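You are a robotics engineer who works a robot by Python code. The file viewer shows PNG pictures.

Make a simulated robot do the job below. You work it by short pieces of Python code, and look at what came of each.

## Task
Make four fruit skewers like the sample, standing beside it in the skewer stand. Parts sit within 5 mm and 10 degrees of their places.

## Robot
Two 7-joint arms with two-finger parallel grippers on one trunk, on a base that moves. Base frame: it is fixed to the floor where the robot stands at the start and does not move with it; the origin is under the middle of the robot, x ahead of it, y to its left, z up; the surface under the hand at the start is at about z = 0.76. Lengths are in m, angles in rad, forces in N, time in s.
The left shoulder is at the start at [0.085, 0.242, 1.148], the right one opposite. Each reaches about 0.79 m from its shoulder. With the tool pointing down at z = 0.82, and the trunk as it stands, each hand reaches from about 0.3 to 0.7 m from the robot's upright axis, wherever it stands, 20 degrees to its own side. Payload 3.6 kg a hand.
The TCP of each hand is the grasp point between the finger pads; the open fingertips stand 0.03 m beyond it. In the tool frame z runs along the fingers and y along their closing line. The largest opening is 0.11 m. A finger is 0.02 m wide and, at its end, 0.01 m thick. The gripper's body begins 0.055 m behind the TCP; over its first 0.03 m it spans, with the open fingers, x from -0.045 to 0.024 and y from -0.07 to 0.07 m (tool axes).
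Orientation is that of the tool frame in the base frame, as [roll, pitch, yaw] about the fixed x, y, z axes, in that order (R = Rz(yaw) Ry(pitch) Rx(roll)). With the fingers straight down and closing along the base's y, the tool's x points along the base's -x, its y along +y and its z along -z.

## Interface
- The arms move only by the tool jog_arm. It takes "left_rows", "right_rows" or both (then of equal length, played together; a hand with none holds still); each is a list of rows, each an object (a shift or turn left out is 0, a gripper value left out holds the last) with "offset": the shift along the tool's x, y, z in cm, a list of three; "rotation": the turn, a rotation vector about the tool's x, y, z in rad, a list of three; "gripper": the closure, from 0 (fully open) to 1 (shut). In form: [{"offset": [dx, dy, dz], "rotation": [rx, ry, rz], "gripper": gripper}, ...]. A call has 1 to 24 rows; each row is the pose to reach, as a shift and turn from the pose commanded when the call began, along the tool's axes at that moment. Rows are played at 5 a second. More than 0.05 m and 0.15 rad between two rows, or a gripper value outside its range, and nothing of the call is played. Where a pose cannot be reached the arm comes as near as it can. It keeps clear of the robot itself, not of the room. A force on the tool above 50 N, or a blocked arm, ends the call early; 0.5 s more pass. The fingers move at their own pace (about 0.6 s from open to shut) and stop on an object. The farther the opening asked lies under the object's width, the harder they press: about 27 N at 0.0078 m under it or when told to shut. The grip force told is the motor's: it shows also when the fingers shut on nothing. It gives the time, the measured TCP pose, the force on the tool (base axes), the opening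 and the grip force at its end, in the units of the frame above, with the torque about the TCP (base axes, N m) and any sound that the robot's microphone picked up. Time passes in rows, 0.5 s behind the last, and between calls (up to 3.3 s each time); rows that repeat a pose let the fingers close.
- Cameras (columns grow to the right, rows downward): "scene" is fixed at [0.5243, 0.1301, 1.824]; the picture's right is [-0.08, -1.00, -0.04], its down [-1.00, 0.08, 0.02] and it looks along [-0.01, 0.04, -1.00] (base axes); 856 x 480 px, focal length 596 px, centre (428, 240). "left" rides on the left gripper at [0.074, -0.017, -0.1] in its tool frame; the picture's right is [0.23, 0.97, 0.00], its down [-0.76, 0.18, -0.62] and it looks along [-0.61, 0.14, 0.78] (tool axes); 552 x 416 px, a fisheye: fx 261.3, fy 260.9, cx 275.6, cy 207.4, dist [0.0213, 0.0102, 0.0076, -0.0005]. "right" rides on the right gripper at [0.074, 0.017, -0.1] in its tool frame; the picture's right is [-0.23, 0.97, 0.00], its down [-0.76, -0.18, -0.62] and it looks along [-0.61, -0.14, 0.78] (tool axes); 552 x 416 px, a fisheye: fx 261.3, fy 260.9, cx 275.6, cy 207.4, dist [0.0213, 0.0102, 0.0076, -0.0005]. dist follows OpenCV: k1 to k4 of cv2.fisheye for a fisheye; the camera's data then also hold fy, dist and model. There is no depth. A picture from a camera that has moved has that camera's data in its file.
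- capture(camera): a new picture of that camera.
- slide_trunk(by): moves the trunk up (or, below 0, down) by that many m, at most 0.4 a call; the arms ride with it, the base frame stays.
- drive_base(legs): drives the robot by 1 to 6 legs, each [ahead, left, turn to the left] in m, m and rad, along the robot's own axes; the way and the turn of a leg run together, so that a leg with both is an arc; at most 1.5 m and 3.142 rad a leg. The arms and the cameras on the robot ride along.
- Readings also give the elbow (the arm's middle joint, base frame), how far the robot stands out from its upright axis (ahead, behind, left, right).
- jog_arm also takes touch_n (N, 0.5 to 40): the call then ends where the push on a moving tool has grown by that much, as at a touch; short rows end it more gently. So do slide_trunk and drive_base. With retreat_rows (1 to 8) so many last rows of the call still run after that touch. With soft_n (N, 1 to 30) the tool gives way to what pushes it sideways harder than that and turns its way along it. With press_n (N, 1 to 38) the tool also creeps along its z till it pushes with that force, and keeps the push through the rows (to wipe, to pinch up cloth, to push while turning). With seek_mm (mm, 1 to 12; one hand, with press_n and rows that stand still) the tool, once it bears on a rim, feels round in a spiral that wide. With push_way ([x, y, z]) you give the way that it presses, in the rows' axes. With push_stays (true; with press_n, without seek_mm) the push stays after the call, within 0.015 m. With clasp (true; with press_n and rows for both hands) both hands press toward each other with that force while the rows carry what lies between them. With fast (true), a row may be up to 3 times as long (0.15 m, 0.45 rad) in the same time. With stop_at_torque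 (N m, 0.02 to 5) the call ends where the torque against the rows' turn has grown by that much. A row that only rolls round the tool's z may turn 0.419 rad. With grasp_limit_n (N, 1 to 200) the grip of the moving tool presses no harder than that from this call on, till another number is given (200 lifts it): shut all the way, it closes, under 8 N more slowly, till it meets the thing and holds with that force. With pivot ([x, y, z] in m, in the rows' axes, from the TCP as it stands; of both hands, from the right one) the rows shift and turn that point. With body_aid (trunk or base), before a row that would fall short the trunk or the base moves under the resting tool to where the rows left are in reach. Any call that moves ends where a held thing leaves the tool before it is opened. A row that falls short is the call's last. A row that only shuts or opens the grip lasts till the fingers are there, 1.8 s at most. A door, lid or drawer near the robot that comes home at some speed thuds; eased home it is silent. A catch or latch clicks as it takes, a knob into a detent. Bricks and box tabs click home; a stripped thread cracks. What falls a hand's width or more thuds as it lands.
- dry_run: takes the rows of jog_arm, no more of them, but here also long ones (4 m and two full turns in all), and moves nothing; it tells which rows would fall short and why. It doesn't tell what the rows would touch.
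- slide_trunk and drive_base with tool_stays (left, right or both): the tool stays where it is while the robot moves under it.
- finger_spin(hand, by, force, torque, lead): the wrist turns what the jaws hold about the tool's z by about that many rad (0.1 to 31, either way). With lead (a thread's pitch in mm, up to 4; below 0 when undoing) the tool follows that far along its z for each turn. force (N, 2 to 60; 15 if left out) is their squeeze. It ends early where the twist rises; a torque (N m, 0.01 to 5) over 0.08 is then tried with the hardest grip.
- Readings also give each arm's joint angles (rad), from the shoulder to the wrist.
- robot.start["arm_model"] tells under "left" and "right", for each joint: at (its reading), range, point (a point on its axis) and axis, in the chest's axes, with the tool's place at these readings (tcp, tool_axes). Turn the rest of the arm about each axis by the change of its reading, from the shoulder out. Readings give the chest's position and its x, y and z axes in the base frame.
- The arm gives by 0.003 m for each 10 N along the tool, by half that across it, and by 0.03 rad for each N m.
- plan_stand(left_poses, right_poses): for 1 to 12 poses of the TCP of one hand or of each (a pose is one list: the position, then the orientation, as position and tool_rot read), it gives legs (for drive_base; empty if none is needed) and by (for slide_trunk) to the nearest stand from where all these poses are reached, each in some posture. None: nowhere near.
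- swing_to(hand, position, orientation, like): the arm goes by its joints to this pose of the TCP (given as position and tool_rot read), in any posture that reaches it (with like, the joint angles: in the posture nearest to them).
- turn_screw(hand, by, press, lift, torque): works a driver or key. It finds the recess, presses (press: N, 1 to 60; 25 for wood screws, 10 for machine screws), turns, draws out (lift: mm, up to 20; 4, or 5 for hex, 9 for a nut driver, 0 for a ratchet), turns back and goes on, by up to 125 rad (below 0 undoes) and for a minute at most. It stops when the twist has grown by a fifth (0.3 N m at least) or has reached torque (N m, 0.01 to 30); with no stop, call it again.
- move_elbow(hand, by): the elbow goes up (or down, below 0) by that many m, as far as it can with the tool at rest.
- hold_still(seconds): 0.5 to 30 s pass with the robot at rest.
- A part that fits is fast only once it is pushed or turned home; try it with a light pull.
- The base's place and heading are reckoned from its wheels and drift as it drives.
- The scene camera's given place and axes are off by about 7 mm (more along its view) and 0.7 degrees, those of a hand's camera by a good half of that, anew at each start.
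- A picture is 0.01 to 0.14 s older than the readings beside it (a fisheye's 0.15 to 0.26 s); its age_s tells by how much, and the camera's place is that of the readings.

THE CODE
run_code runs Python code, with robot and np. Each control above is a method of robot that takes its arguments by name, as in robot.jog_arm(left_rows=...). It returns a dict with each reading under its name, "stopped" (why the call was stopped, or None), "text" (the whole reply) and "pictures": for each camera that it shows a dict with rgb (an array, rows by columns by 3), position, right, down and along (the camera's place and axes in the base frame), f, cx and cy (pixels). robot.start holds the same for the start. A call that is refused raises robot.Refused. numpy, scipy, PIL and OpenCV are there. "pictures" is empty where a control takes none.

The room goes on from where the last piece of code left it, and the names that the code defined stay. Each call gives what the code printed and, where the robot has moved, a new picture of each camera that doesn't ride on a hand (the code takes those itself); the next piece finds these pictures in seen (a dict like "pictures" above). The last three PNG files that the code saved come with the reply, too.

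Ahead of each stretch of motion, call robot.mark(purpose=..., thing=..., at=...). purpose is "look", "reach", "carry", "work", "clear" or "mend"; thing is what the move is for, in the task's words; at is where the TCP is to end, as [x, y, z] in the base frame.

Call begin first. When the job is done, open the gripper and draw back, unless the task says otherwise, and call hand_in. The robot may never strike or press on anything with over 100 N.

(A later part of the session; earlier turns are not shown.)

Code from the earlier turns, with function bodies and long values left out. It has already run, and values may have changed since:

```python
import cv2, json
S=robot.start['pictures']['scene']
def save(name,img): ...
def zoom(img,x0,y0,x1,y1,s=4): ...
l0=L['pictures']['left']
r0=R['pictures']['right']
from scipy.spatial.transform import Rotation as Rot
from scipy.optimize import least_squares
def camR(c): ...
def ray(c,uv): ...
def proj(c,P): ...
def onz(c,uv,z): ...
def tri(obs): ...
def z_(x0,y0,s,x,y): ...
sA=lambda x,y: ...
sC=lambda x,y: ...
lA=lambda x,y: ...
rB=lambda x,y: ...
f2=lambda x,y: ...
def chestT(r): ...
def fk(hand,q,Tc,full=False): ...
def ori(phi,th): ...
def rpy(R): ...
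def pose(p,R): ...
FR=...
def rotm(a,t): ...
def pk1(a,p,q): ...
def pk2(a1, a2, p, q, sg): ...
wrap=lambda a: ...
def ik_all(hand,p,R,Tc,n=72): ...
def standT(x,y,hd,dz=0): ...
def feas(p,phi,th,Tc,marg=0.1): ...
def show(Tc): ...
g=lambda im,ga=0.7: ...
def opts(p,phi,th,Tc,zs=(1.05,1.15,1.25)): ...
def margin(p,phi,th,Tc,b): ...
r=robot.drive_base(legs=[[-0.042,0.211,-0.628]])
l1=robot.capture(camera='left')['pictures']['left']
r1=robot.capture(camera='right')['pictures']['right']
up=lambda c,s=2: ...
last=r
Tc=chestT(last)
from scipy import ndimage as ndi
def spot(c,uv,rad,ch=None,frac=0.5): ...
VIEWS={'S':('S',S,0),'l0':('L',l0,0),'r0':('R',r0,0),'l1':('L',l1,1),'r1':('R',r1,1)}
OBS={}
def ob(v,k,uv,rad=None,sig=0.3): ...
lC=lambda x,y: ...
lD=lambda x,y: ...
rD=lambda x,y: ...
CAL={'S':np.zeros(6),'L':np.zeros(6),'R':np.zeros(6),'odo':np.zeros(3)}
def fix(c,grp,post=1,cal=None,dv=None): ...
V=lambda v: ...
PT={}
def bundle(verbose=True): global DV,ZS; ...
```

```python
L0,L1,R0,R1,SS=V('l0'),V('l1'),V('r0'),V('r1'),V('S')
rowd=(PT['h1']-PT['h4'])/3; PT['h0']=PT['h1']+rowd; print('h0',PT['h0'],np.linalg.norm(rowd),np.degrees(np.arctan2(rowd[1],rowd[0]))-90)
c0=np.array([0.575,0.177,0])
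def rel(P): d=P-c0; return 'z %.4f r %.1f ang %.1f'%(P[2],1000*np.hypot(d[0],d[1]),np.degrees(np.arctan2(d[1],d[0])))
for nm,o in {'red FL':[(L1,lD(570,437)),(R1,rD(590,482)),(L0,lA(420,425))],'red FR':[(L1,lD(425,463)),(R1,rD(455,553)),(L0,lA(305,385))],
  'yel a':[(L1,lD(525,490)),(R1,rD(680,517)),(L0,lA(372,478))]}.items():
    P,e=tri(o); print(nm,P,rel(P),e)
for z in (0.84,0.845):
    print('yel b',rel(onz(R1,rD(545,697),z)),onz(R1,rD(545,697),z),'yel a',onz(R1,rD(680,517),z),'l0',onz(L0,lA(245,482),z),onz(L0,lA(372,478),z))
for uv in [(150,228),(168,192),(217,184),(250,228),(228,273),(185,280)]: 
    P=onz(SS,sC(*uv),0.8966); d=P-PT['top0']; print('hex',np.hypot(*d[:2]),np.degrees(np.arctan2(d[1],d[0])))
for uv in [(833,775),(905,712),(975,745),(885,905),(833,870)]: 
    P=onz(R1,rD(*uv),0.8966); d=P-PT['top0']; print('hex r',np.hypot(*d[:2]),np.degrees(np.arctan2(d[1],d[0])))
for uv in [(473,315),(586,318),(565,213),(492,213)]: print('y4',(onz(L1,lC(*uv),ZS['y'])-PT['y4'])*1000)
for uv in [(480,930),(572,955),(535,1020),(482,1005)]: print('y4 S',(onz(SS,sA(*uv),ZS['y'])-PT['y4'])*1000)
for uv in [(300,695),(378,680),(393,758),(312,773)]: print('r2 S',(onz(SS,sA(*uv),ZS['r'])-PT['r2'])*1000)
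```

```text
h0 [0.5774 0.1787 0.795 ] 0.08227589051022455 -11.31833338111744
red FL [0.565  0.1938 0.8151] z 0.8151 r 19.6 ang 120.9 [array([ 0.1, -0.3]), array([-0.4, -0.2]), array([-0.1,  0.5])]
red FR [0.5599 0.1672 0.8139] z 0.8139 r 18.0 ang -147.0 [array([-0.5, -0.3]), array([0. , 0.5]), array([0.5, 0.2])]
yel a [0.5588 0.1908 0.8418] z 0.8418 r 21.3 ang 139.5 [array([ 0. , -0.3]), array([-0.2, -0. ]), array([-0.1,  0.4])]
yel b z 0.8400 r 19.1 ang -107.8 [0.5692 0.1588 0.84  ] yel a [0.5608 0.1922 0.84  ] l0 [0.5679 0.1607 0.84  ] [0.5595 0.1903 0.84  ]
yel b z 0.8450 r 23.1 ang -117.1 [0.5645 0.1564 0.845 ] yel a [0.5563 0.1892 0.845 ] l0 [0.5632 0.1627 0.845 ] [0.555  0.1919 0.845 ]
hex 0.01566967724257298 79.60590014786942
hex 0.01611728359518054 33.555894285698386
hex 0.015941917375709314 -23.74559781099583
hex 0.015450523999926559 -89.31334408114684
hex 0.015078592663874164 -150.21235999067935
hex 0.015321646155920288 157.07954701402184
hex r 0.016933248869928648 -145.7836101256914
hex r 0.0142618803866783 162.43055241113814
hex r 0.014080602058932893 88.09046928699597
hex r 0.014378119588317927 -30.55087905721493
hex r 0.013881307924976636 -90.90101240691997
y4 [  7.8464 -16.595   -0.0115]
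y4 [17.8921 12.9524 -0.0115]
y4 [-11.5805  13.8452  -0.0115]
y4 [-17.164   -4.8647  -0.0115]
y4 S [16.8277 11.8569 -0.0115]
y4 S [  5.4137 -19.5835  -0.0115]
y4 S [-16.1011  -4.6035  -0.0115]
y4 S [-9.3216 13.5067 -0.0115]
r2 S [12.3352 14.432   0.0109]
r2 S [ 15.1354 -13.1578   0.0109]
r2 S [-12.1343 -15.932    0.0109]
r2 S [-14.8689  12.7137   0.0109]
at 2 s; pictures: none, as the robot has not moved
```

```python
def opts2(p,phi,th,b=-1,q3s=(-2.2,-1.9,-1.5,-1.1)):
    R=ori(phi,th); Q,E=ik_all('left',np.array(p)-0.02*R[:,2],R,Tc,240); s=''
    for q3 in q3s:
        gi=np.where((Q[:,5]*b>0)&(abs(Q[:,2]-q3)<0.05)&(E[:,2]>0.98))[0]
        if len(gi):
            i=gi[np.argmin(abs(Q[gi,0]-1.6))]; s+=' | '+' '.join('%5.2f'%v for v in Q[i,[0,3,4,5,6]])+' z%.2f'%E[i,2]
        else: s+=' | '+' '*35
    return s
dz=np.array([0,0,0.012])
for nm,p,phi,th in [('s4',[0.607,0.285,0.84],-11,30),('s1',[0.757,0.275,0.84],-11,30),('r1',PT['r1']-dz,23,30),('r2',PT['r2']-dz,6,30),('r3',PT['r3']-dz,-2,30),('r4',PT['r4']-dz,63,30),('r4',PT['r4']-dz,-27,30),
  ('y1',PT['y1']-dz,55,25),('y3',PT['y3']-dz,38,25),('y2',PT['y2']-dz,162,25),('y2',PT['y2']+5*dz,162,25),('y2',PT['y2']+15*dz,162,25),('y4',PT['y4']-dz,147,25),('y4',PT['y4']+15*dz,147,25),('o1',PT['o1']-dz,25,25),('o2',PT['o2']-dz,0,25),
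  ('h1lo',[*PT['h1'][:2],0.825],-11,30),('h1hi',[*PT['h1'][:2],0.97],-11,30),('h1hi',[*PT['h1'][:2],0.97],1,25),('h1hi',[*PT['h1'][:2],0.97],-28,25),('h4lo',[*PT['h4'][:2],0.825],-11,30),('h4lo',[*PT['h4'][:2],0.85],1,25),('h4hi',[*PT['h4'][:2],0.97],-11,30)]:
    print('%-5s%4d'%(nm,phi),opts2(p,phi,th))
# gripper outline seen by its own camera
def toolT(r,h='left'):
    T=np.eye(4);T[:3,:3]=Rot.from_euler('xyz',r[h+'_tool_rot']).as_matrix();T[:3,3]=r[h+'_position'];return T
def intool(c,T):
    n=dict(c);R=T[:3,:3].T; n.update(position=R@(c['position']-T[:3,3]),right=R@c['right'],down=R@c['down'],along=R@c['along']); return n
CT=intool(L1,toolT(last)); print(CT['position'])
def onax(c,uv,ax,val):
    o,d=ray(c,uv); return o+d*(val-o[ax])/d[ax]
for uv in [(213,449),(155,555),(880,548),(920,643)]: print('rail',onax(CT,f2(*uv),0,0.024),onax(CT,f2(*uv),2,-0.055))
for uv in [(165,575),(76,750),(915,657),(963,785)]: print('house',onax(CT,f2(*uv),0,0.024),onax(CT,f2(*uv),0,0.03))
for uv in [(366,277),(368,322),(298,462),(300,400)]: print('fingerA',onax(CT,f2(*uv),1,-0.055))
for uv in [(737,357),(713,402),(757,538),(800,470)]: print('fingerB',onax(CT,f2(*uv),1,0.055))
save('a.png',g(zoom(l1['rgb'],60,120,210,290,6)));save('b.png',g(zoom(l1['rgb'],330,160,480,330,6)))
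```

```text
s4    -11  |  1.84  2.29  1.04 -1.33 -1.21 z1.14 |  1.60  2.29  1.05 -1.35 -1.23 z1.13 |  1.25  2.29  1.06 -1.38 -1.25 z1.12 |  0.88  2.29  1.07 -1.41 -1.27 z1.11
s1    -11  |  1.89  1.69  1.28 -0.98 -1.68 z1.15 |  1.66  1.69  1.28 -1.07 -1.72 z1.13 |  1.40  1.69  1.27 -1.16 -1.75 z1.11 |  1.10  1.69  1.25 -1.26 -1.79 z1.08
r1     23  |  1.65  1.01  1.54 -0.83 -1.65 z1.11 |  1.54  1.01  1.47 -0.91 -1.66 z1.10 |  1.30  1.01  1.35 -1.03 -1.69 z1.08 |  1.08  1.01  1.25 -1.14 -1.72 z1.06
r2      6  |  1.66  2.06  0.84 -1.01 -1.29 z1.13 |  1.42  2.06  0.83 -0.99 -1.25 z1.14 |  0.97  2.06  0.80 -0.95 -1.20 z1.15 |  0.54  2.06  0.78 -0.92 -1.14 z1.16
r3     -2  |  1.63  2.03  0.82 -0.74 -1.72 z1.14 |  1.32  2.03  0.72 -0.66 -1.56 z1.17 |  0.78  2.03  0.54 -0.57 -1.29 z1.20 |  0.27  2.03  0.30 -0.52 -0.96 z1.22
r4     63  |  1.63  2.14  1.23 -1.61 -0.23 z1.13 |  1.39  2.14  1.23 -1.57 -0.22 z1.14 |  0.94  2.14  1.22 -1.52 -0.19 z1.15 |  0.51  2.14  1.22 -1.47 -0.17 z1.17
r4    -27  |  1.58  2.05  1.14 -0.42 -2.68 z1.16 |  1.12  2.05  0.46 -0.20 -1.96 z1.20 |  0.48  2.05 -0.77 -0.28 -0.51 z1.24 | -0.13  2.05 -0.96 -0.55 -0.01 z1.25
y1     55  |  1.72  1.53  1.43 -1.24 -0.85 z1.13 |  1.53  1.53  1.42 -1.27 -0.86 z1.12 |  1.17  1.53  1.41 -1.32 -0.87 z1.11 |  0.83  1.53  1.39 -1.37 -0.88 z1.10
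y3     38  |  1.73  1.76  1.36 -1.37 -0.65 z1.13 |  1.56  1.76  1.35 -1.44 -0.66 z1.11 |  1.23  1.76  1.33 -1.55 -0.69 z1.09 |  0.92  1.76  1.31 -1.66 -0.72 z1.06
y2    162  |  1.63  0.97  2.48 -1.70  0.49 z1.11 |  1.50  0.97  2.41 -1.76  0.54 z1.10 |  1.25  0.97  2.30 -1.89  0.62 z1.09 |  1.02  0.97  2.21 -2.02  0.69 z1.07
y2    162  |  1.87  1.12  2.48 -1.94  0.69 z1.14 |  1.66  1.12  2.43 -2.03  0.75 z1.13 |  1.42  1.12  2.39 -2.12  0.81 z1.12 |  1.14  1.12  2.36 -2.24  0.89 z1.10
y2    162  |  2.24  1.21  2.73 -2.51  1.11 z1.17 |  2.00  1.21  2.76 -2.62  1.20 z1.16 |  1.69  1.21  2.82 -2.78  1.35 z1.15 |                                    
y4    147  |  1.73  1.75  2.14 -1.63  0.91 z1.13 |  1.55  1.75  2.13 -1.69  0.94 z1.12 |  1.20  1.75  2.12 -1.80  1.00 z1.10 |  0.88  1.75  2.11 -1.91  1.04 z1.08
y4    147  |  2.33  1.94  2.81 -2.51  1.51 z1.16 |  2.05  1.94  2.84 -2.56  1.55 z1.15 |                                     |                                    
o1     25  |  1.67  1.12  1.60 -0.84 -1.75 z1.12 |  1.53  1.12  1.55 -0.90 -1.75 z1.11 |  1.24  1.12  1.48 -1.00 -1.76 z1.09 |  0.97  1.12  1.41 -1.09 -1.77 z1.07
o2      0  |  1.69  1.17  1.57 -0.82 -1.85 z1.12 |  1.58  1.17  1.50 -0.92 -1.85 z1.10 |  1.34  1.17  1.39 -1.07 -1.87 z1.07 |  1.12  1.17  1.29 -1.21 -1.91 z1.04
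h1lo  -11  |  1.83  2.08  1.26 -1.52 -0.64 z1.15 |  1.60  2.08  1.26 -1.70 -0.71 z1.10 |  1.31  2.08  1.25 -1.89 -0.79 z1.05 |  0.99  2.08  1.22 -2.09 -0.90 z0.99
h1hi  -11  |  2.27  2.19  1.69 -1.57 -0.77 z1.26 |  2.02  2.19  1.73 -1.83 -0.73 z1.20 |  1.68  2.19  1.78 -2.15 -0.68 z1.13 |  1.40  2.19  1.87 -2.45 -0.59 z1.08
h1hi    1  |  2.28  2.09  1.88 -1.60 -0.65 z1.26 |  2.03  2.09  1.90 -1.89 -0.57 z1.21 |  1.71  2.09  1.97 -2.25 -0.45 z1.14 |  1.43  2.09  2.11 -2.63 -0.28 z1.08
h1hi  -28  |  2.29  2.18  1.70 -1.39 -1.25 z1.25 |  2.04  2.18  1.72 -1.62 -1.21 z1.20 |  1.71  2.18  1.76 -1.88 -1.17 z1.14 |  1.43  2.18  1.80 -2.12 -1.12 z1.09
h4lo  -11  |  1.80  1.20  1.67 -1.36 -0.84 z1.14 |  1.62  1.20  1.49 -1.61 -0.84 z1.10 |  1.41  1.20  1.30 -1.84 -0.89 z1.04 |  1.17  1.20  1.01 -2.04 -1.02 z0.99
h4lo    1  |  1.85  1.07  1.93 -1.45 -0.80 z1.16 |  1.68  1.07  1.73 -1.69 -0.74 z1.12 |  1.50  1.07  1.52 -1.93 -0.73 z1.07 |  1.28  1.07  1.24 -2.16 -0.79 z1.02
h4hi  -11  |  2.17  1.32  2.02 -1.42 -0.94 z1.26 |  1.97  1.32  1.86 -1.73 -0.84 z1.21 |  1.69  1.32  1.69 -2.12 -0.76 z1.13 |  1.47  1.32  1.54 -2.42 -0.74 z1.07
[ 0.0792 -0.0155 -0.1048]
rail [ 0.024  -0.0529 -0.0567] [ 0.022  -0.0542 -0.055 ]
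rail [ 0.024  -0.0521 -0.0759] [-0.0161 -0.0786 -0.055 ]
rail [ 0.024   0.0606 -0.0549] [ 0.0241  0.0605 -0.055 ]
rail [ 0.024   0.0599 -0.0754] [-0.0142  0.1121 -0.055 ]
house [ 0.024  -0.0494 -0.0782] [ 0.03   -0.0457 -0.0811]
house [ 0.024  -0.0502 -0.1007] [ 0.03   -0.0465 -0.1012]
house [ 0.024   0.0572 -0.0779] [ 0.03    0.0493 -0.0808]
house [ 0.024   0.0573 -0.0996] [ 0.03    0.0494 -0.1002]
fingerA [ 0.0102 -0.055   0.0318]
fingerA [-0.008  -0.055   0.0368]
fingerA [-0.0119 -0.055  -0.0235]
fingerA [ 0.0032 -0.055  -0.0189]
fingerB [0.016  0.055  0.0201]
fingerB [-0.0016  0.055   0.0207]
fingerB [-0.0032  0.055  -0.0313]
fingerB [ 0.0183  0.055  -0.0292]
at 2 s; pictures: a.png, b.png
```

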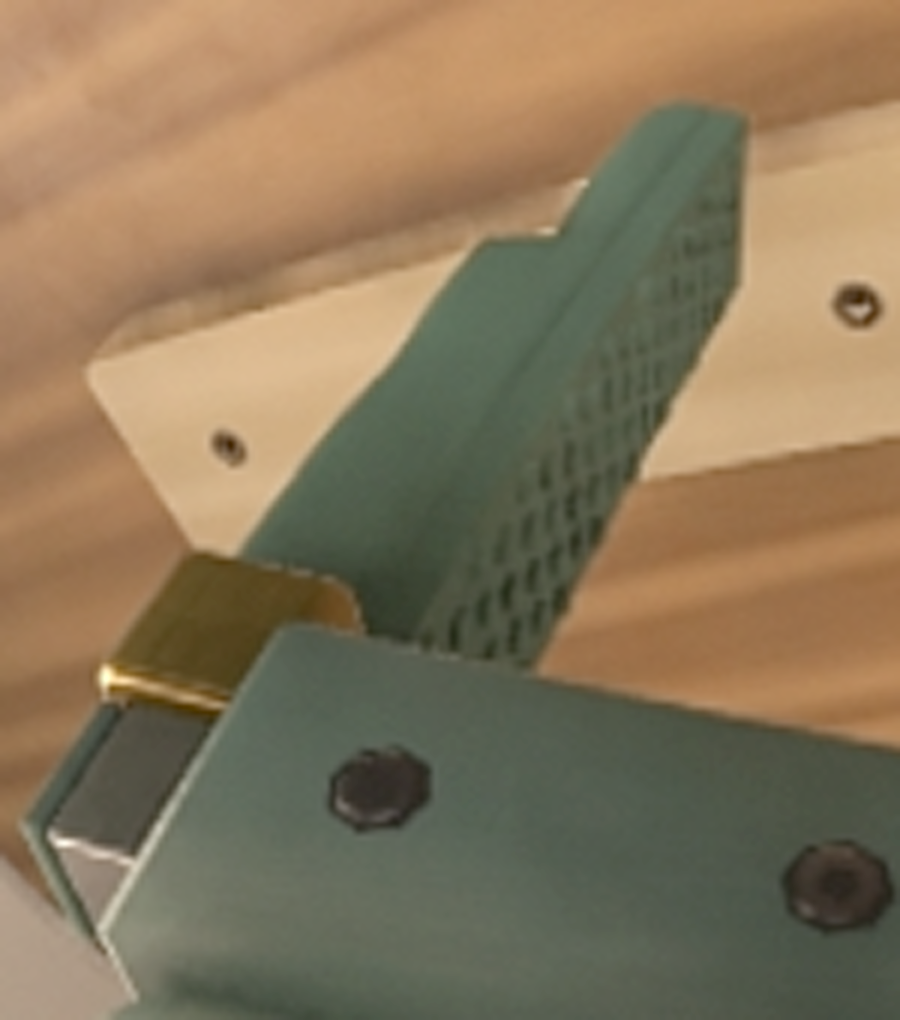

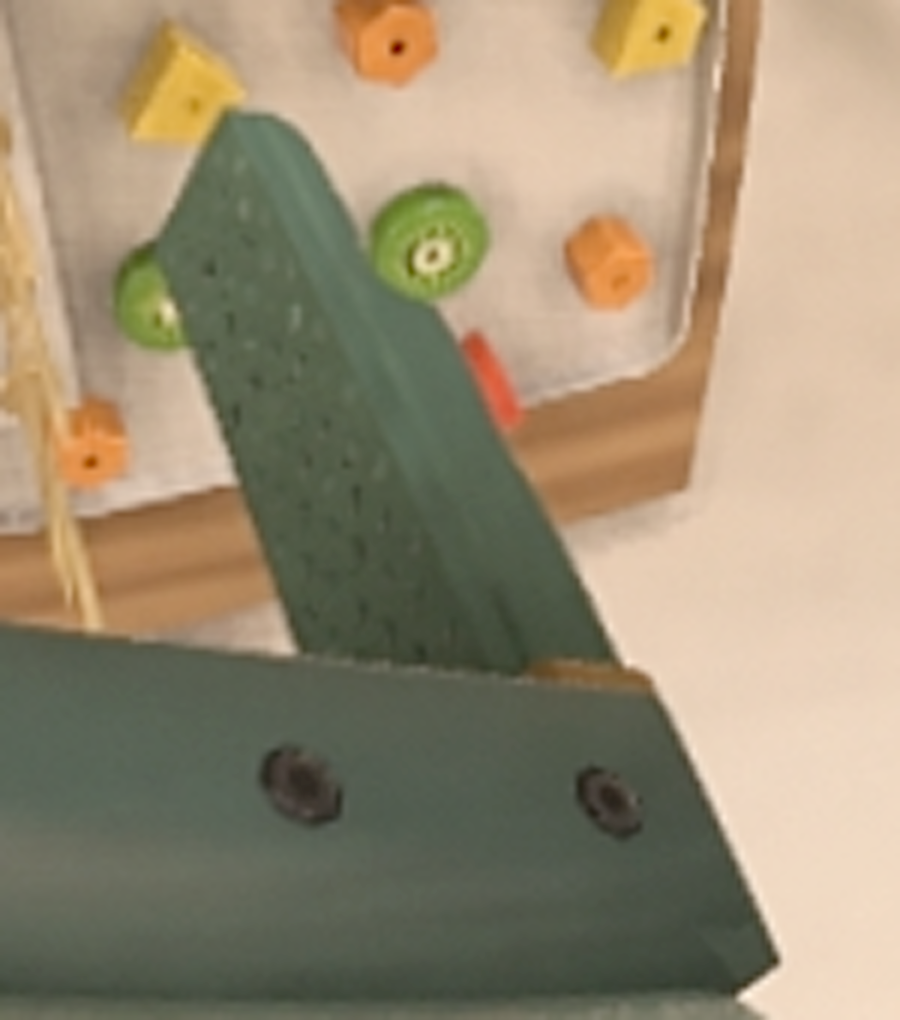

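```python
for nm,c,uvs in [('l1',L1,[(930,600),(1000,600),(980,700),(1090,560),(1040,690)]),('r1',R1,[(1010,560),(1050,650),(1090,600),(1070,710)]),('l0',L0,[(930,600),(980,700),(1040,690),(30,700),(70,640)]),('r0',R0,[(1010,560),(1050,650),(1070,710)])]:
    for uv in uvs:
        o,d=ray(c,f2(*uv)); n=np.array([0.995,-0.095,0]); t=(0.92-o@n)/(d@n); print(nm,uv,o+t*d)
save('a.png',g(zoom(r1['rgb'],80,150,230,340,6)));save('b.png',g(zoom(r1['rgb'],350,115,510,305,6)))
```

```text
l1 (930, 600) [0.9738 0.515  0.9388]
l1 (1000, 600) [0.9815 0.5954 0.9676]
l1 (980, 700) [0.9743 0.5207 1.064 ]
l1 (1090, 560) [0.9951 0.7382 0.9644]
l1 (1040, 690) [0.9808 0.5886 1.0781]
r1 (1010, 560) [0.9303 0.0595 0.8857]
r1 (1050, 650) [0.9293 0.0494 0.9928]
r1 (1090, 600) [0.935  0.1092 0.9699]
r1 (1070, 710) [0.9285 0.0405 1.0543]
l0 (930, 600) [1.0695 1.5172 0.6102]
l0 (980, 700) [1.072  1.5439 0.9089]
l0 (1040, 690) [1.1074 1.9143 0.9063]
l0 (30, 700) [ 0.9049 -0.2065  1.0893]
l0 (70, 640) [ 0.906  -0.1946  0.9948]
r0 (1010, 560) [0.9751 0.529  0.8151]
r0 (1050, 650) [0.9734 0.5111 0.9579]
r0 (1070, 710) [0.9719 0.4956 1.0385]
at 2 s; pictures: a.png, b.png
```

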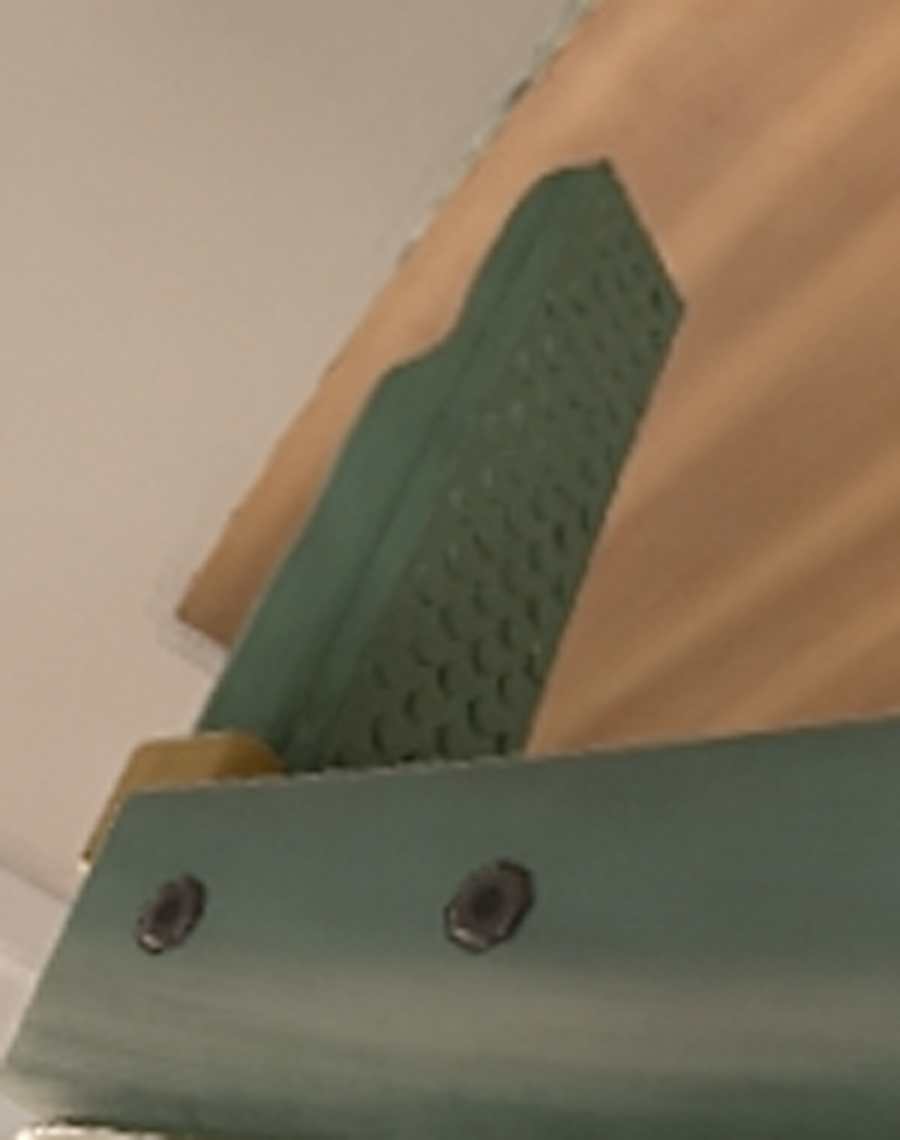

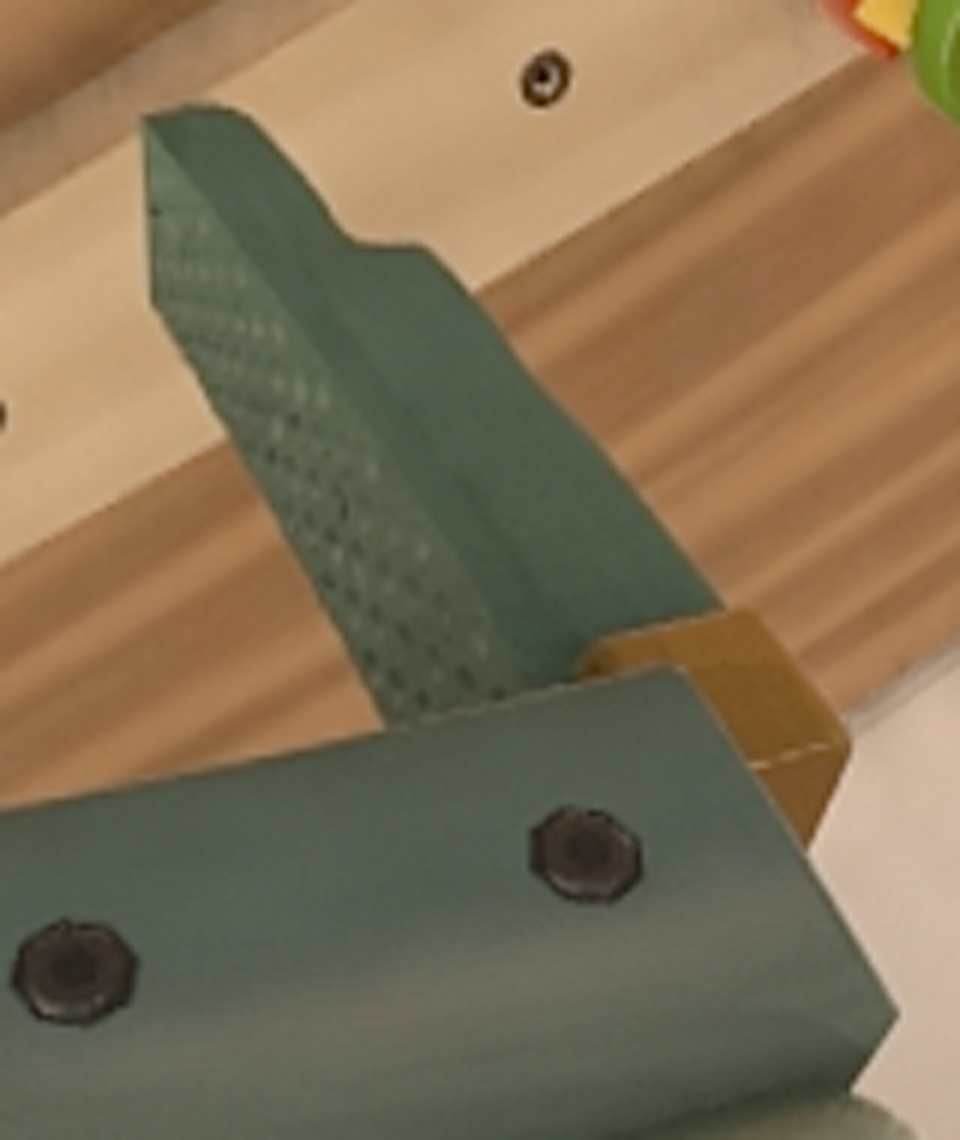

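```python
from scipy.spatial.transform import Slerp
import scipy.sparse as sps
# ---- gripper outline as a further constraint of the calibration
la=lambda x,y:z_(60,120,6,x,y); lb=lambda x,y:z_(330,160,6,x,y); ra=lambda x,y:z_(80,150,6,x,y); rb=lambda x,y:z_(350,115,6,x,y)
GC={'L':intool(l1,toolT(last)),'R':intool(r1,toolT(last,'right'))}
NOM={}
for gname,sg in (('L',1),('R',-1)):
    c=dict(GC[gname]); print(gname,c['position'],c['along']); NOM[gname]=c
GO=[('L','ff',-1,la(746,120)),('L','fb',-1,la(742,282)),('L','ff',1,lb(228,112)),('L','fb',1,lb(158,250)),
    ('R','ff',-1,ra(607,158)),('R','fb',-1,ra(684,303)),('R','ff',1,rb(143,119)),('R','fb',1,rb(153,301)),
    ('L','s1',-1,la(380,789)),('L','s2',-1,f2(399,535)),('L','s2',1,lb(301,786)),('L','s1',1,lb(609,801)),
    ('R','s1',-1,ra(171,914)),('R','s2',-1,ra(489,905)),('R','s2',1,rb(75,973)),('R','s1',1,rb(586,856))]
GP={'ff':np.array([0.01,0.055,0.03]),'fb':np.array([-0.01,0.055,0.03]),'s1':np.array([0.025,0.046,-0.064]),'s2':np.array([0.025,0.028,-0.064])}
GP0=np.concatenate([GP[k] for k in GP]); GSD=np.array([.0007,.0002,.0007]*2+[.001,.01,.005]*2)
def bundle(verbose=True):
    keys=sorted({k for v,k in OBS}); keys=[k for k in keys if sum(1 for v,kk in OBS if kk==k)>=2 or k in FR]
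    vs=list(VIEWS)
    for k in keys:
        if k not in PT:
            o=[(V(v),uv) for (v,kk),(uv,s) in OBS.items() if kk==k]; PT[k]=tri(o)[0] if len(o)>1 else onz(o[0][0],o[0][1],0.785)
    grp=['r','y','k','o','h']; ki={k:i for i,k in enumerate(keys)}
    def gz(k): return grp.index(k[0]) if (k in FR or k in('h1','h2','h3','h4')) else (4 if k[0]=='c' and len(k)==3 else None)
    byv={v:[(ki[k],uv,s) for (vv,k),(uv,s) in OBS.items() if vv==v and k in ki] for v in vs}
    byv={v:(np.array([a[0] for a in l]),np.array([a[1] for a in l]),np.array([a[2] for a in l])) for v,l in byv.items() if l}; vs=list(byv)
    gi=np.array([[ki[k],gz(k)] for k in keys if gz(k) is not None])
    x0=np.concatenate([CAL['S'],CAL['L'],CAL['R'],CAL['odo'],np.full(5,0.785),GP0,np.zeros(6*len(vs)),np.concatenate([PT[k] for k in keys])])
    def un(x): return {'S':x[:6],'L':x[6:12],'R':x[12:18],'odo':x[18:21]},x[21:26],x[26:38],x[38:38+6*len(vs)].reshape(-1,6),x[38+6*len(vs):].reshape(-1,3)
    def f(x,det=False):
        cal,zs,gp,dv,P=un(x); out=[]; D={}
        for j,v in enumerate(vs):
            gname,c,post=VIEWS[v]; i,uv,s=byv[v]; e=proj(fix(c,gname,post,cal,dv[j]),P[i])-uv; out.append((e/s[:,None]).ravel()); D[v]=(i,e)
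        G=dict(zip(GP,gp.reshape(4,3))); ge=[]
        for gname in 'LR':
            c=fix(NOM[gname],gname,1,cal); l=[o for o in GO if o[0]==gname]
            ge.append(proj(c,np.array([G[o[1]]*[1,o[2],1] for o in l]))-np.array([o[3] for o in l]))
        ge=np.concatenate(ge)
        out+= [ge.ravel()/0.5,(gp-GP0)/GSD,cal['S']/np.array([.004,.004,.008,.007,.007,.007]),cal['L']/np.array([.0025,.0025,.004,.004,.004,.004]),cal['R']/np.array([.0025,.0025,.004,.004,.004,.004]),cal['odo']/np.array([.006,.006,.015]),
               (dv/np.array([.0003]*3+[.001]*3)).ravel(),(P[gi[:,0],2]-zs[gi[:,1]])/0.0004]
        return (D,ge) if det else np.concatenate(out)
    s=least_squares(f,x0,loss='soft_l1',f_scale=2.0,x_scale=0.001)
    cal,zs,gp,dv,P=un(s.x); CAL.update({k:v.copy() for k,v in cal.items()}); PT.update({k:P[i].copy() for k,i in ki.items()})
    sd=np.sqrt(np.diag(np.linalg.inv(s.jac.T@s.jac)))
    global ZS,DV; ZS=dict(zip(grp,zs)); DV=dict(zip(vs,dv))
    if verbose:
        print('CAL',{k:np.round(v*1000,1) for k,v in CAL.items()}); print('sd L',np.round(sd[6:12]*1000,1),'z',zs,sd[21:26]); print('grip',gp)
        D,ge=f(s.x,True); print('grip res',np.round(np.linalg.norm(ge,axis=1),1))
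        for v,(i,e) in D.items():
            n=np.linalg.norm(e,axis=1); print(v,len(n),'rms %.2f'%np.sqrt((n**2).mean()),[(keys[a],np.round(b,1).tolist()) for a,b,m in zip(i,e,n) if m>0.9],np.round(DV[v]*1000,1))
bundle()
for k in ['h1','h4','o4','r1','tip0','top0']: print(k,PT[k])
L0,L1,R0,R1,SS=V('l0'),V('l1'),V('r0'),V('r1'),V('S')
print('c4',tri([(SS,sA(780,777)),(L0,lA(807,607)),(R0,rB(299,511)),(L1,lC(237,616)),(R1,rD(995,318))]))
print('c3',tri([(SS,sA(780,629)),(L1,lC(274,768)),(R1,rD(1045,553))]))
print('t4',tri([(SS,sA(703,752)),(R0,rB(566,815))]))
print('hh4',tri([(L0,lA(811,562)),(R0,rB(265,476)),(R1,rD(915,295))]))
print('bracket',[ (lambda o,d:o+d*(0.92-o@np.array([0.995,-0.095,0]))/(d@np.array([0.995,-0.095,0])))(*ray(L1,f2(982,785)))])
```

```text
L [ 0.0755 -0.0166 -0.101 ] [-0.6068  0.142   0.7821]
R [ 0.0726  0.0181 -0.1002] [-0.6054 -0.1412  0.7833]
CAL {'S': array([ 3.9,  0.3, 14.9, -9.1, 14.5,  3.8]), 'L': array([-0.9, -0.5, -0.6, -0.5, -1.5, -5.3]), 'R': array([ -0.4,  -2.4,   5.2,  -7.3, -10.8,   6.3]), 'odo': array([-0.9, -0.1, -3.6])}
sd L [0.2 0.6 0.7 2.1 1.6 1.2] z [0.793  0.7844 0.7774 0.7861 0.7945] [0.0018 0.0018 0.0018 0.0017 0.0015]
grip [ 0.01    0.055   0.0296 -0.0087  0.0551  0.03    0.0239  0.0447 -0.063   0.024   0.0245 -0.063 ]
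grip res [0.5 0.5 0.4 0.4 0.3 0.2 0.2 0.5 0.4 0.5 0.4 0.5 0.3 0.1 0.2 0. ]
S 26 rms 0.23 [] [ 0.   0.   0.  -0.2  0.2  0.1]
l0 14 rms 0.29 [] [ 0.2  0.1 -0.2 -0.5  0.4 -0.5]
r0 16 rms 0.20 [] [-0.1  0.1  0.1 -0.2 -1.3  0.2]
l1 18 rms 0.33 [('cFR', [-0.8, -0.8])] [-0.1 -0.1  0.1  0.2 -0.3 -0.1]
r1 7 rms 0.41 [] [ 0.1 -0.  -0.   0.2  0.5  0.3]
h1 [0.5596 0.0957 0.7946]
h4 [ 0.5107 -0.1444  0.7945]
o4 [0.5507 0.3086 0.7861]
r1 [0.8465 0.4248 0.793 ]
tip0 [0.5703 0.173  0.9372]
top0 [0.5717 0.1734 0.8952]
c4 (array([0.6042, 0.284 , 0.8067]), [array([0. , 0.4]), array([0.4, 0.6]), array([-0.5, -0.2]), array([-0.1, -0.2]), array([0. , 0.3])])
c3 (array([0.6539, 0.28  , 0.8069]), [array([-0.3,  0.4]), array([0.1, 0. ]), array([-0.3,  0.5])])
t4 (array([0.6041, 0.2874, 0.9284]), [array([-0.2,  0.3]), array([-0.3,  0.2])])
hh4 (array([0.6024, 0.2819, 0.7913]), [array([-0.,  0.]), array([-0.3, -0.2]), array([ 0.4, -0. ])])
bracket [array([0.9707, 0.4831, 1.1392])]
at 2 s; pictures: none, as the robot has not moved
```

```python
def mount(sg):
    rt=np.array([0.2277*sg,0.9737,0]); h=np.array([-0.9737,0.2277*sg,0]); al=0.6231*h+[0,0,0.7821]; dn=np.cross(al,rt)
    c=dict(l1); c.update(position=np.array([0.074,-0.0173*sg,-0.1]),right=rt,down=dn,along=al); return c
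NOM={'L':mount(1),'R':mount(-1)}
print(NOM['L']['down'],GC['L']['down'],GC['L']['right'],GC['R']['right'])
bundle()
def T_(p,R): T=np.eye(4);T[:3,:3]=R;T[:3,3]=p;return T
def camT(c): return T_(c['position'],camR(c))
def handT(c,gname='L'): return camT(c)@np.linalg.inv(camT(NOM[gname]))
def phth(R): return np.degrees(np.arctan2(R[0,1],-R[1,1]) if False else np.arctan2(R[0,1],-R[1,1])),np.degrees(np.arctan2(R[2,0],-R[2,2])),np.degrees(np.arcsin(R[2,1]))
def dense(keys,rad=0.04):
    "keys: list of (p,R,gap[,blend]); rounded polyline"
    P=[np.array(k[0],float) for k in keys]; n=len(keys)-1
    L=[max(np.linalg.norm(P[i+1]-P[i]),1e-4) for i in range(n)]
    sl=Slerp(np.arange(n+1),Rot.from_matrix([k[1] for k in keys]))
    us=np.linspace(0,n,80*n+1); lin=lambda u:np.array([np.interp(u,np.arange(n+1),[p[j] for p in P]) for j in range(3)]).T
    pos=lin(us)
    for i in range(1,n):
        b=keys[i][3] if len(keys[i])>3 else rad
        if b<=0: continue
        a0=min(b/L[i-1],0.5 if i>1 else 1.0); a1=min(b/L[i],0.5 if i<n-1 else 1.0)
        m=(us>=i-a0)&(us<=i+a1); t=np.where(us[m]<i,0.5*(us[m]-i+a0)/a0,0.5+0.5*(us[m]-i)/a1)[:,None]
        pos[m]=(1-t)**2*lin(i-a0)+2*t*(1-t)*P[i]+t**2*lin(i+a1)
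    return pos,sl(us),np.interp(us,np.arange(n+1),[k[2] for k in keys])
def sample(keys,v=0.04,w=0.13,N=None,rad=0.04,ease=(1.5,2.0)):
    pos,rot,gap=dense(keys,rad)
    dp=np.linalg.norm(np.diff(pos,axis=0),axis=1); dr=(rot[:-1].inv()*rot[1:]).magnitude()
    s=np.r_[0,np.cumsum(np.maximum(dp/v,dr/w)+1e-9)]
    def prof(N):
        t=np.arange(N)+0.5; return np.minimum(1,np.minimum(t/max(ease[0],1e-3),(N-t)/max(ease[1],1e-3)))
    if N is None:
        N=1
        while prof(N).sum()<s[-1]: N+=1
    u=np.cumsum(prof(N)); u=u/u[-1]*s[-1]; idx=np.interp(u,s,np.arange(len(s)))
    sl=Slerp(np.arange(len(s)),rot)(np.clip(idx,0,len(s)-1))
    return [(np.array([np.interp(i,np.arange(len(s)),pos[:,j]) for j in range(3)]),sl[k].as_matrix(),float(np.interp(i,np.arange(len(s)),gap))) for k,i in enumerate(idx)]
def torows(T0,way):
    rows=[]
    for p,R,gp in way:
        row={'offset':(100*T0[:3,:3].T@(p-T0[:3,3])).round(3).tolist(),'rotation':Rot.from_matrix(T0[:3,:3].T@R).as_rotvec().round(5).tolist()}
        if gp is not None: row['gripper']=float(np.clip(1-gp/0.11,0,1))
        rows.append(row)
    return rows
# ---- clearance
def cyl(p,r,z0,z1,step=0.004):
    zs=np.linspace(z0,z1,max(2,int((z1-z0)/step)+1)); a=np.linspace(0,2*np.pi,max(4,int(2*np.pi*r/step)),endpoint=False)
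    return np.array([[p[0]+r*np.cos(t),p[1]+r*np.sin(t),z] for z in zs for t in a]+[[p[0]+.5*r*np.cos(t),p[1]+.5*r*np.sin(t),z1] for t in a])
def boxes(gap):
    h=gap/2; B=[]
    for sg in (1,-1):
        for (y1,z0,z1) in ((0.0105,0.0,0.03),(0.018,-0.055,0.004)):
            B.append(([-0.01,min(sg*h,sg*(h+y1)),z0],[0.01,max(sg*h,sg*(h+y1)),z1],'finger'))
    w=max(0.058,h+0.02)
    B+=[([-0.045,-w,-0.085],[0.025,w,-0.055],'rail'),([-0.05,-0.058,-0.14],[0.028,0.058,-0.085],'house'),([0.066,-0.04,-0.135],[0.105,0.002,-0.09],'cam'),([-0.06,-0.06,-0.25],[0.06,0.06,-0.14],'wrist')]
    return B
def clear(way,obst,skip=()):
    best={}
    for j,(p,R,gp) in enumerate(way):
        B=boxes(gp if gp is not None and gp>0 else GAPNOW)
        for nm,X in obst.items():
            if nm in skip: continue
            q=(X-p)@R
            for lo,hi,bn in B:
                d=np.linalg.norm(np.maximum(np.maximum(np.array(lo)-q,q-np.array(hi)),0),axis=1).min()
                if nm not in best or d<best[nm][0]: best[nm]=(d,bn,j)
    return sorted([(round(d*1000,1),nm,bn,j) for nm,(d,bn,j) in best.items()])[:5]
GAPNOW=0.004
rowd=(PT['h1']-PT['h4'])/3; PT['h0']=PT['h1']+rowd
SS=V('S'); COL={k:onz(SS,sA(*v),0.807) for k,v in zip(['s1','s2','s3','s4'],[(776,334),(783,481),(780,629),(780,777)])}
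TIP={k:onz(SS,sA(*v),0.9295) for k,v in zip(['s1','s2','s3','s4'],[(699,249),(722,406),(704,582),(703,752)])}
print(COL,TIP)
OB={'sample':np.r_[cyl(PT['top0'],0.023,0.81,0.875),cyl(PT['top0'],0.016,0.875,0.896),cyl(PT['tip0'],0.002,0.896,0.939)]}
for k in COL: OB[k]=np.r_[cyl(COL[k],0.011,0.805,0.808),np.linspace(COL[k],TIP[k],40)]
for k in FR: OB[k]=cyl(PT[k],{'r':0.0198,'y':0.02,'k':0.022,'o':0.0155}[k[0]],0.765,PT[k][2])
TL=handT(l1); TR=handT(r1,'R'); print(phth(TL[:3,:3]))
RS=ori(-11,30); GS=np.array([0,0,0.012])
gp=COL['s4']+(TIP['s4']-COL['s4'])*(0.845-0.807)/0.1225; pg=gp-RS@GS
pre=pg-RS[:,2]*0.075
keysL=[(TL[:3,3],TL[:3,:3],0.11),([0.50,0.285,1.02],ori(50,20),0.07),(pre-RS[:,2]*0.05,ori(-3,29),0.04),(pre,RS,0.036)]
wayL=sample(keysL,w=0.142,v=0.04); print(len(wayL),pre,clear(wayL,OB))
RP=ori(48,80); pR=np.array([0.28,-0.32,0.94])-RP@NOM['R']['position']; print(pR)
keysR=[(TR[:3,3],TR[:3,:3],0.11),(pR,RP,0.11)]
wayR=sample(keysR,N=len(wayL))
d=robot.dry_run(left_rows=torows(TL,wayL),right_rows=torows(TR,wayR)); print(d['text']); print(d.keys())
```

```text
[-0.7615  0.1781 -0.6231] [-0.7616  0.1773 -0.6233] [ 0.2271  0.9739 -0.0007] [-0.2279  0.9737 -0.0005]
CAL {'S': array([ 6.1,  0.8, 13. , -8.1, 11.2,  2.4]), 'L': array([-0.1, -1. , -2. , -2.1,  0.3, -6.1]), 'R': array([ 0.5, -1.4,  5.8, -5.5, -9. ,  5.7]), 'odo': array([-0.6, -1.1, -2.6])}
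sd L [0.2 0.6 0.7 2.1 1.6 1.2] z [0.7925 0.784  0.7771 0.7859 0.7946] [0.0018 0.0018 0.0018 0.0017 0.0015]
grip [ 0.0099  0.055   0.0297 -0.0088  0.0551  0.03    0.024   0.0446 -0.0629  0.0241  0.0245 -0.063 ]
grip res [0.8 0.5 0.5 0.5 0.4 0.3 0.3 0.7 0.4 0.5 0.6 0.4 0.4 0.1 0.2 0.1]
S 26 rms 0.23 [] [ 0.   0.   0.  -0.1  0.2  0. ]
l0 14 rms 0.26 [] [ 0.2  0.2 -0.1 -0.8  0.8 -0.8]
r0 16 rms 0.20 [] [-0.2  0.  -0.  -0.1 -1.2  0.2]
l1 18 rms 0.32 [('cFR', [-0.7, -0.8])] [-0.1 -0.1  0.2  0.  -0.3 -0.1]
r1 7 rms 0.45 [] [ 0.1 -0.1 -0.1  0.5  0.5 -0.1]
{'s1': array([0.754 , 0.2734, 0.807 ]), 's2': array([0.7047, 0.2755, 0.807 ]), 's3': array([0.6553, 0.281 , 0.807 ]), 's4': array([0.6056, 0.2854, 0.807 ])} {'s1': array([0.7528, 0.2758, 0.9295]), 's2': array([0.7062, 0.2731, 0.9295]), 's3': array([0.655 , 0.2832, 0.9295]), 's4': array([0.6049, 0.288 , 0.9295])}
(np.float64(144.29405277913955), np.float64(0.05783944598457727), np.float64(0.002344965903409352))
22 [0.5627 0.2945 0.9203] [(np.float64(25.7), 's4', 'finger', 21), (np.float64(69.1), 'sample', 'finger', 21), (np.float64(70.3), 's3', 'finger', 21), (np.float64(103.7), 'o4', 'finger', 21), (np.float64(116.9), 'y4', 'finger', 21)]
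[ 0.3244 -0.2448  0.8498]
left hand would fall short: row 16, 17, 18, 19, 20, 21, 22 (row 16: joint 4 at its end (1 is at the shoulder); short by 0.009 m and 0.122 rad; another posture of the arm reaches the last pose; with body_aid the robot looks for a place from which the rows are in reach)
dict_keys(['stopped', 'text', 'left hand would fall short', 'pictures'])
at 2 s; pictures: scene
```

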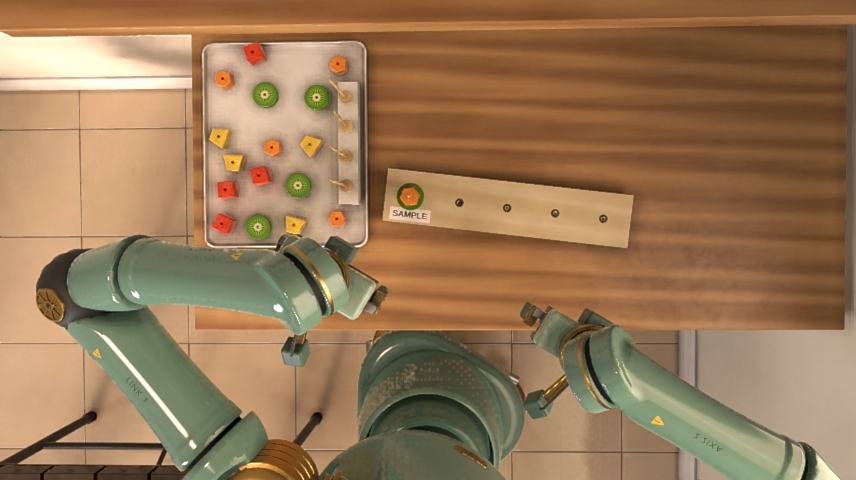

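```python
SH=(Tc@[0.0194,0.2415,0.0002,1])[:3]
def wdist(way): 
    d=[np.linalg.norm(p-0.19*R[:,2]-SH) for p,R,g_ in way]; return round(min(d),3),round(max(d),3)
RS=ori(-15,30); pg=gp-RS@GS
pre=pg+np.array([-0.016,0.004,0.06])
keysL=[(TL[:3,3],TL[:3,:3],0.11),([0.565,0.29,1.03],ori(25,24),0.055,0.07),(pre,RS,0.036)]
wayL=sample(keysL,w=0.142,v=0.04); print(len(wayL),pre,clear(wayL,OB),wdist(wayL))
wayR=sample(keysR,N=len(wayL))
d=robot.dry_run(left_rows=torows(TL,wayL),right_rows=torows(TR,wayR)); print(d['text'])
```

```text
22 [0.5836 0.2918 0.9154] [(np.float64(16.7), 's4', 'finger', 21), (np.float64(48.5), 's3', 'finger', 21), (np.float64(66.4), 'sample', 'finger', 21), (np.float64(99.0), 's2', 'finger', 21), (np.float64(102.4), 'o4', 'finger', 21)] (np.float64(0.263), np.float64(0.298))
every row is in reach
at 2 s; pictures: scene
```

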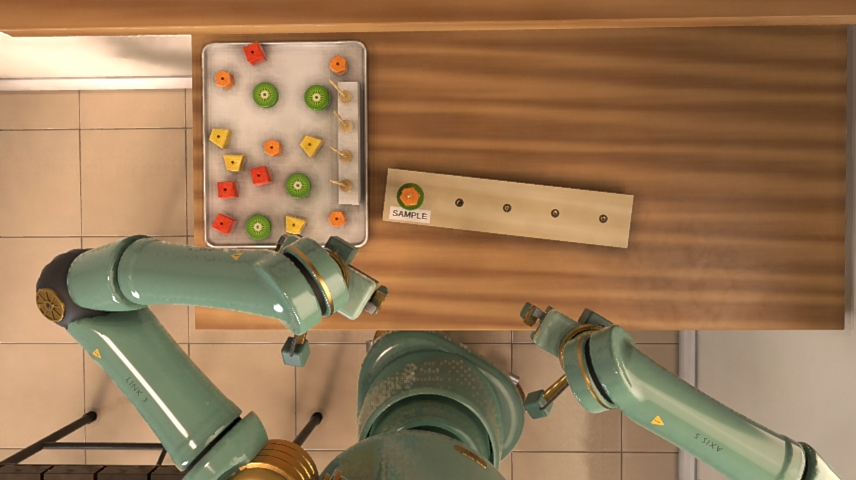

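```python
LOG=[]
def snap(tag=None,right=False):
    global cl,CL,TL,cr,CR
    cl=robot.capture(camera='left')['pictures']['left']; CL=fix(cl,'L'); TL=handT(cl)
    if tag: VIEWS[tag]=('L',cl,1)
    if right:
        cr=robot.capture(camera='right')['pictures']['right']; CR=fix(cr,'R')
def rep(r):
    print('t',r['time'],'stop:',r['stopped'],'| pos',r['left_position'],'F',r['left_ft_force'],'M',r['left_torque'],'gap',r['left_finger_gap'],'grip',r['left_grip_force'],'\n q',r['left_joint angles'],'elbow',r['left_elbow'],'chest',r['chest position'])
    known=('time','left_','right_','trunk travel','robot x','stands out','chest ')
    for l in r['text'].split('\n'):
        if not l.startswith(known): print('  >>',l)
robot.mark(purpose='reach',thing='skewer stick',at=pg.tolist())
last=robot.jog_arm(left_rows=torows(TL,wayL),right_rows=torows(TR,wayR)); rep(last); print(last['pictures'].keys(),last['right_position'],last['right_elbow'])
snap('l2',True); r2=cr; VIEWS['r2']=('R',cr,1)
print(TL[:3,3]-pre,phth(TL[:3,:3]))
save('l.png',up(cl));save('r.png',up(cr))
```

```text
t 7.5 stop: None | pos [0.5842, 0.291, 0.9164] F [-0.2, -0.9, -0.4] M [-0.02, 0.03, 0.06] gap 0.0356 grip 0.2 
 q [1.293, 1.585, -1.386, 2.416, 1.269, -1.461, -1.374] elbow [0.4343, 0.5944, 1.1403] chest [0.0776, 0.1683, 1.1489]
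  >> left joints allow a turn about the tool's z of: [1.571, -4.363]
  >> right joints allow a turn about the tool's z of: [5.934, -0.873]
dict_keys([]) [0.3237, -0.2447, 0.8492] [-0.0602, -0.3074, 0.9884]
[-0.0014 -0.0014  0.0004] (np.float64(-15.232536400007747), np.float64(29.919337642073753), np.float64(-0.16725695784494293))
at 8 s; pictures: scene, l.png, r.png
```

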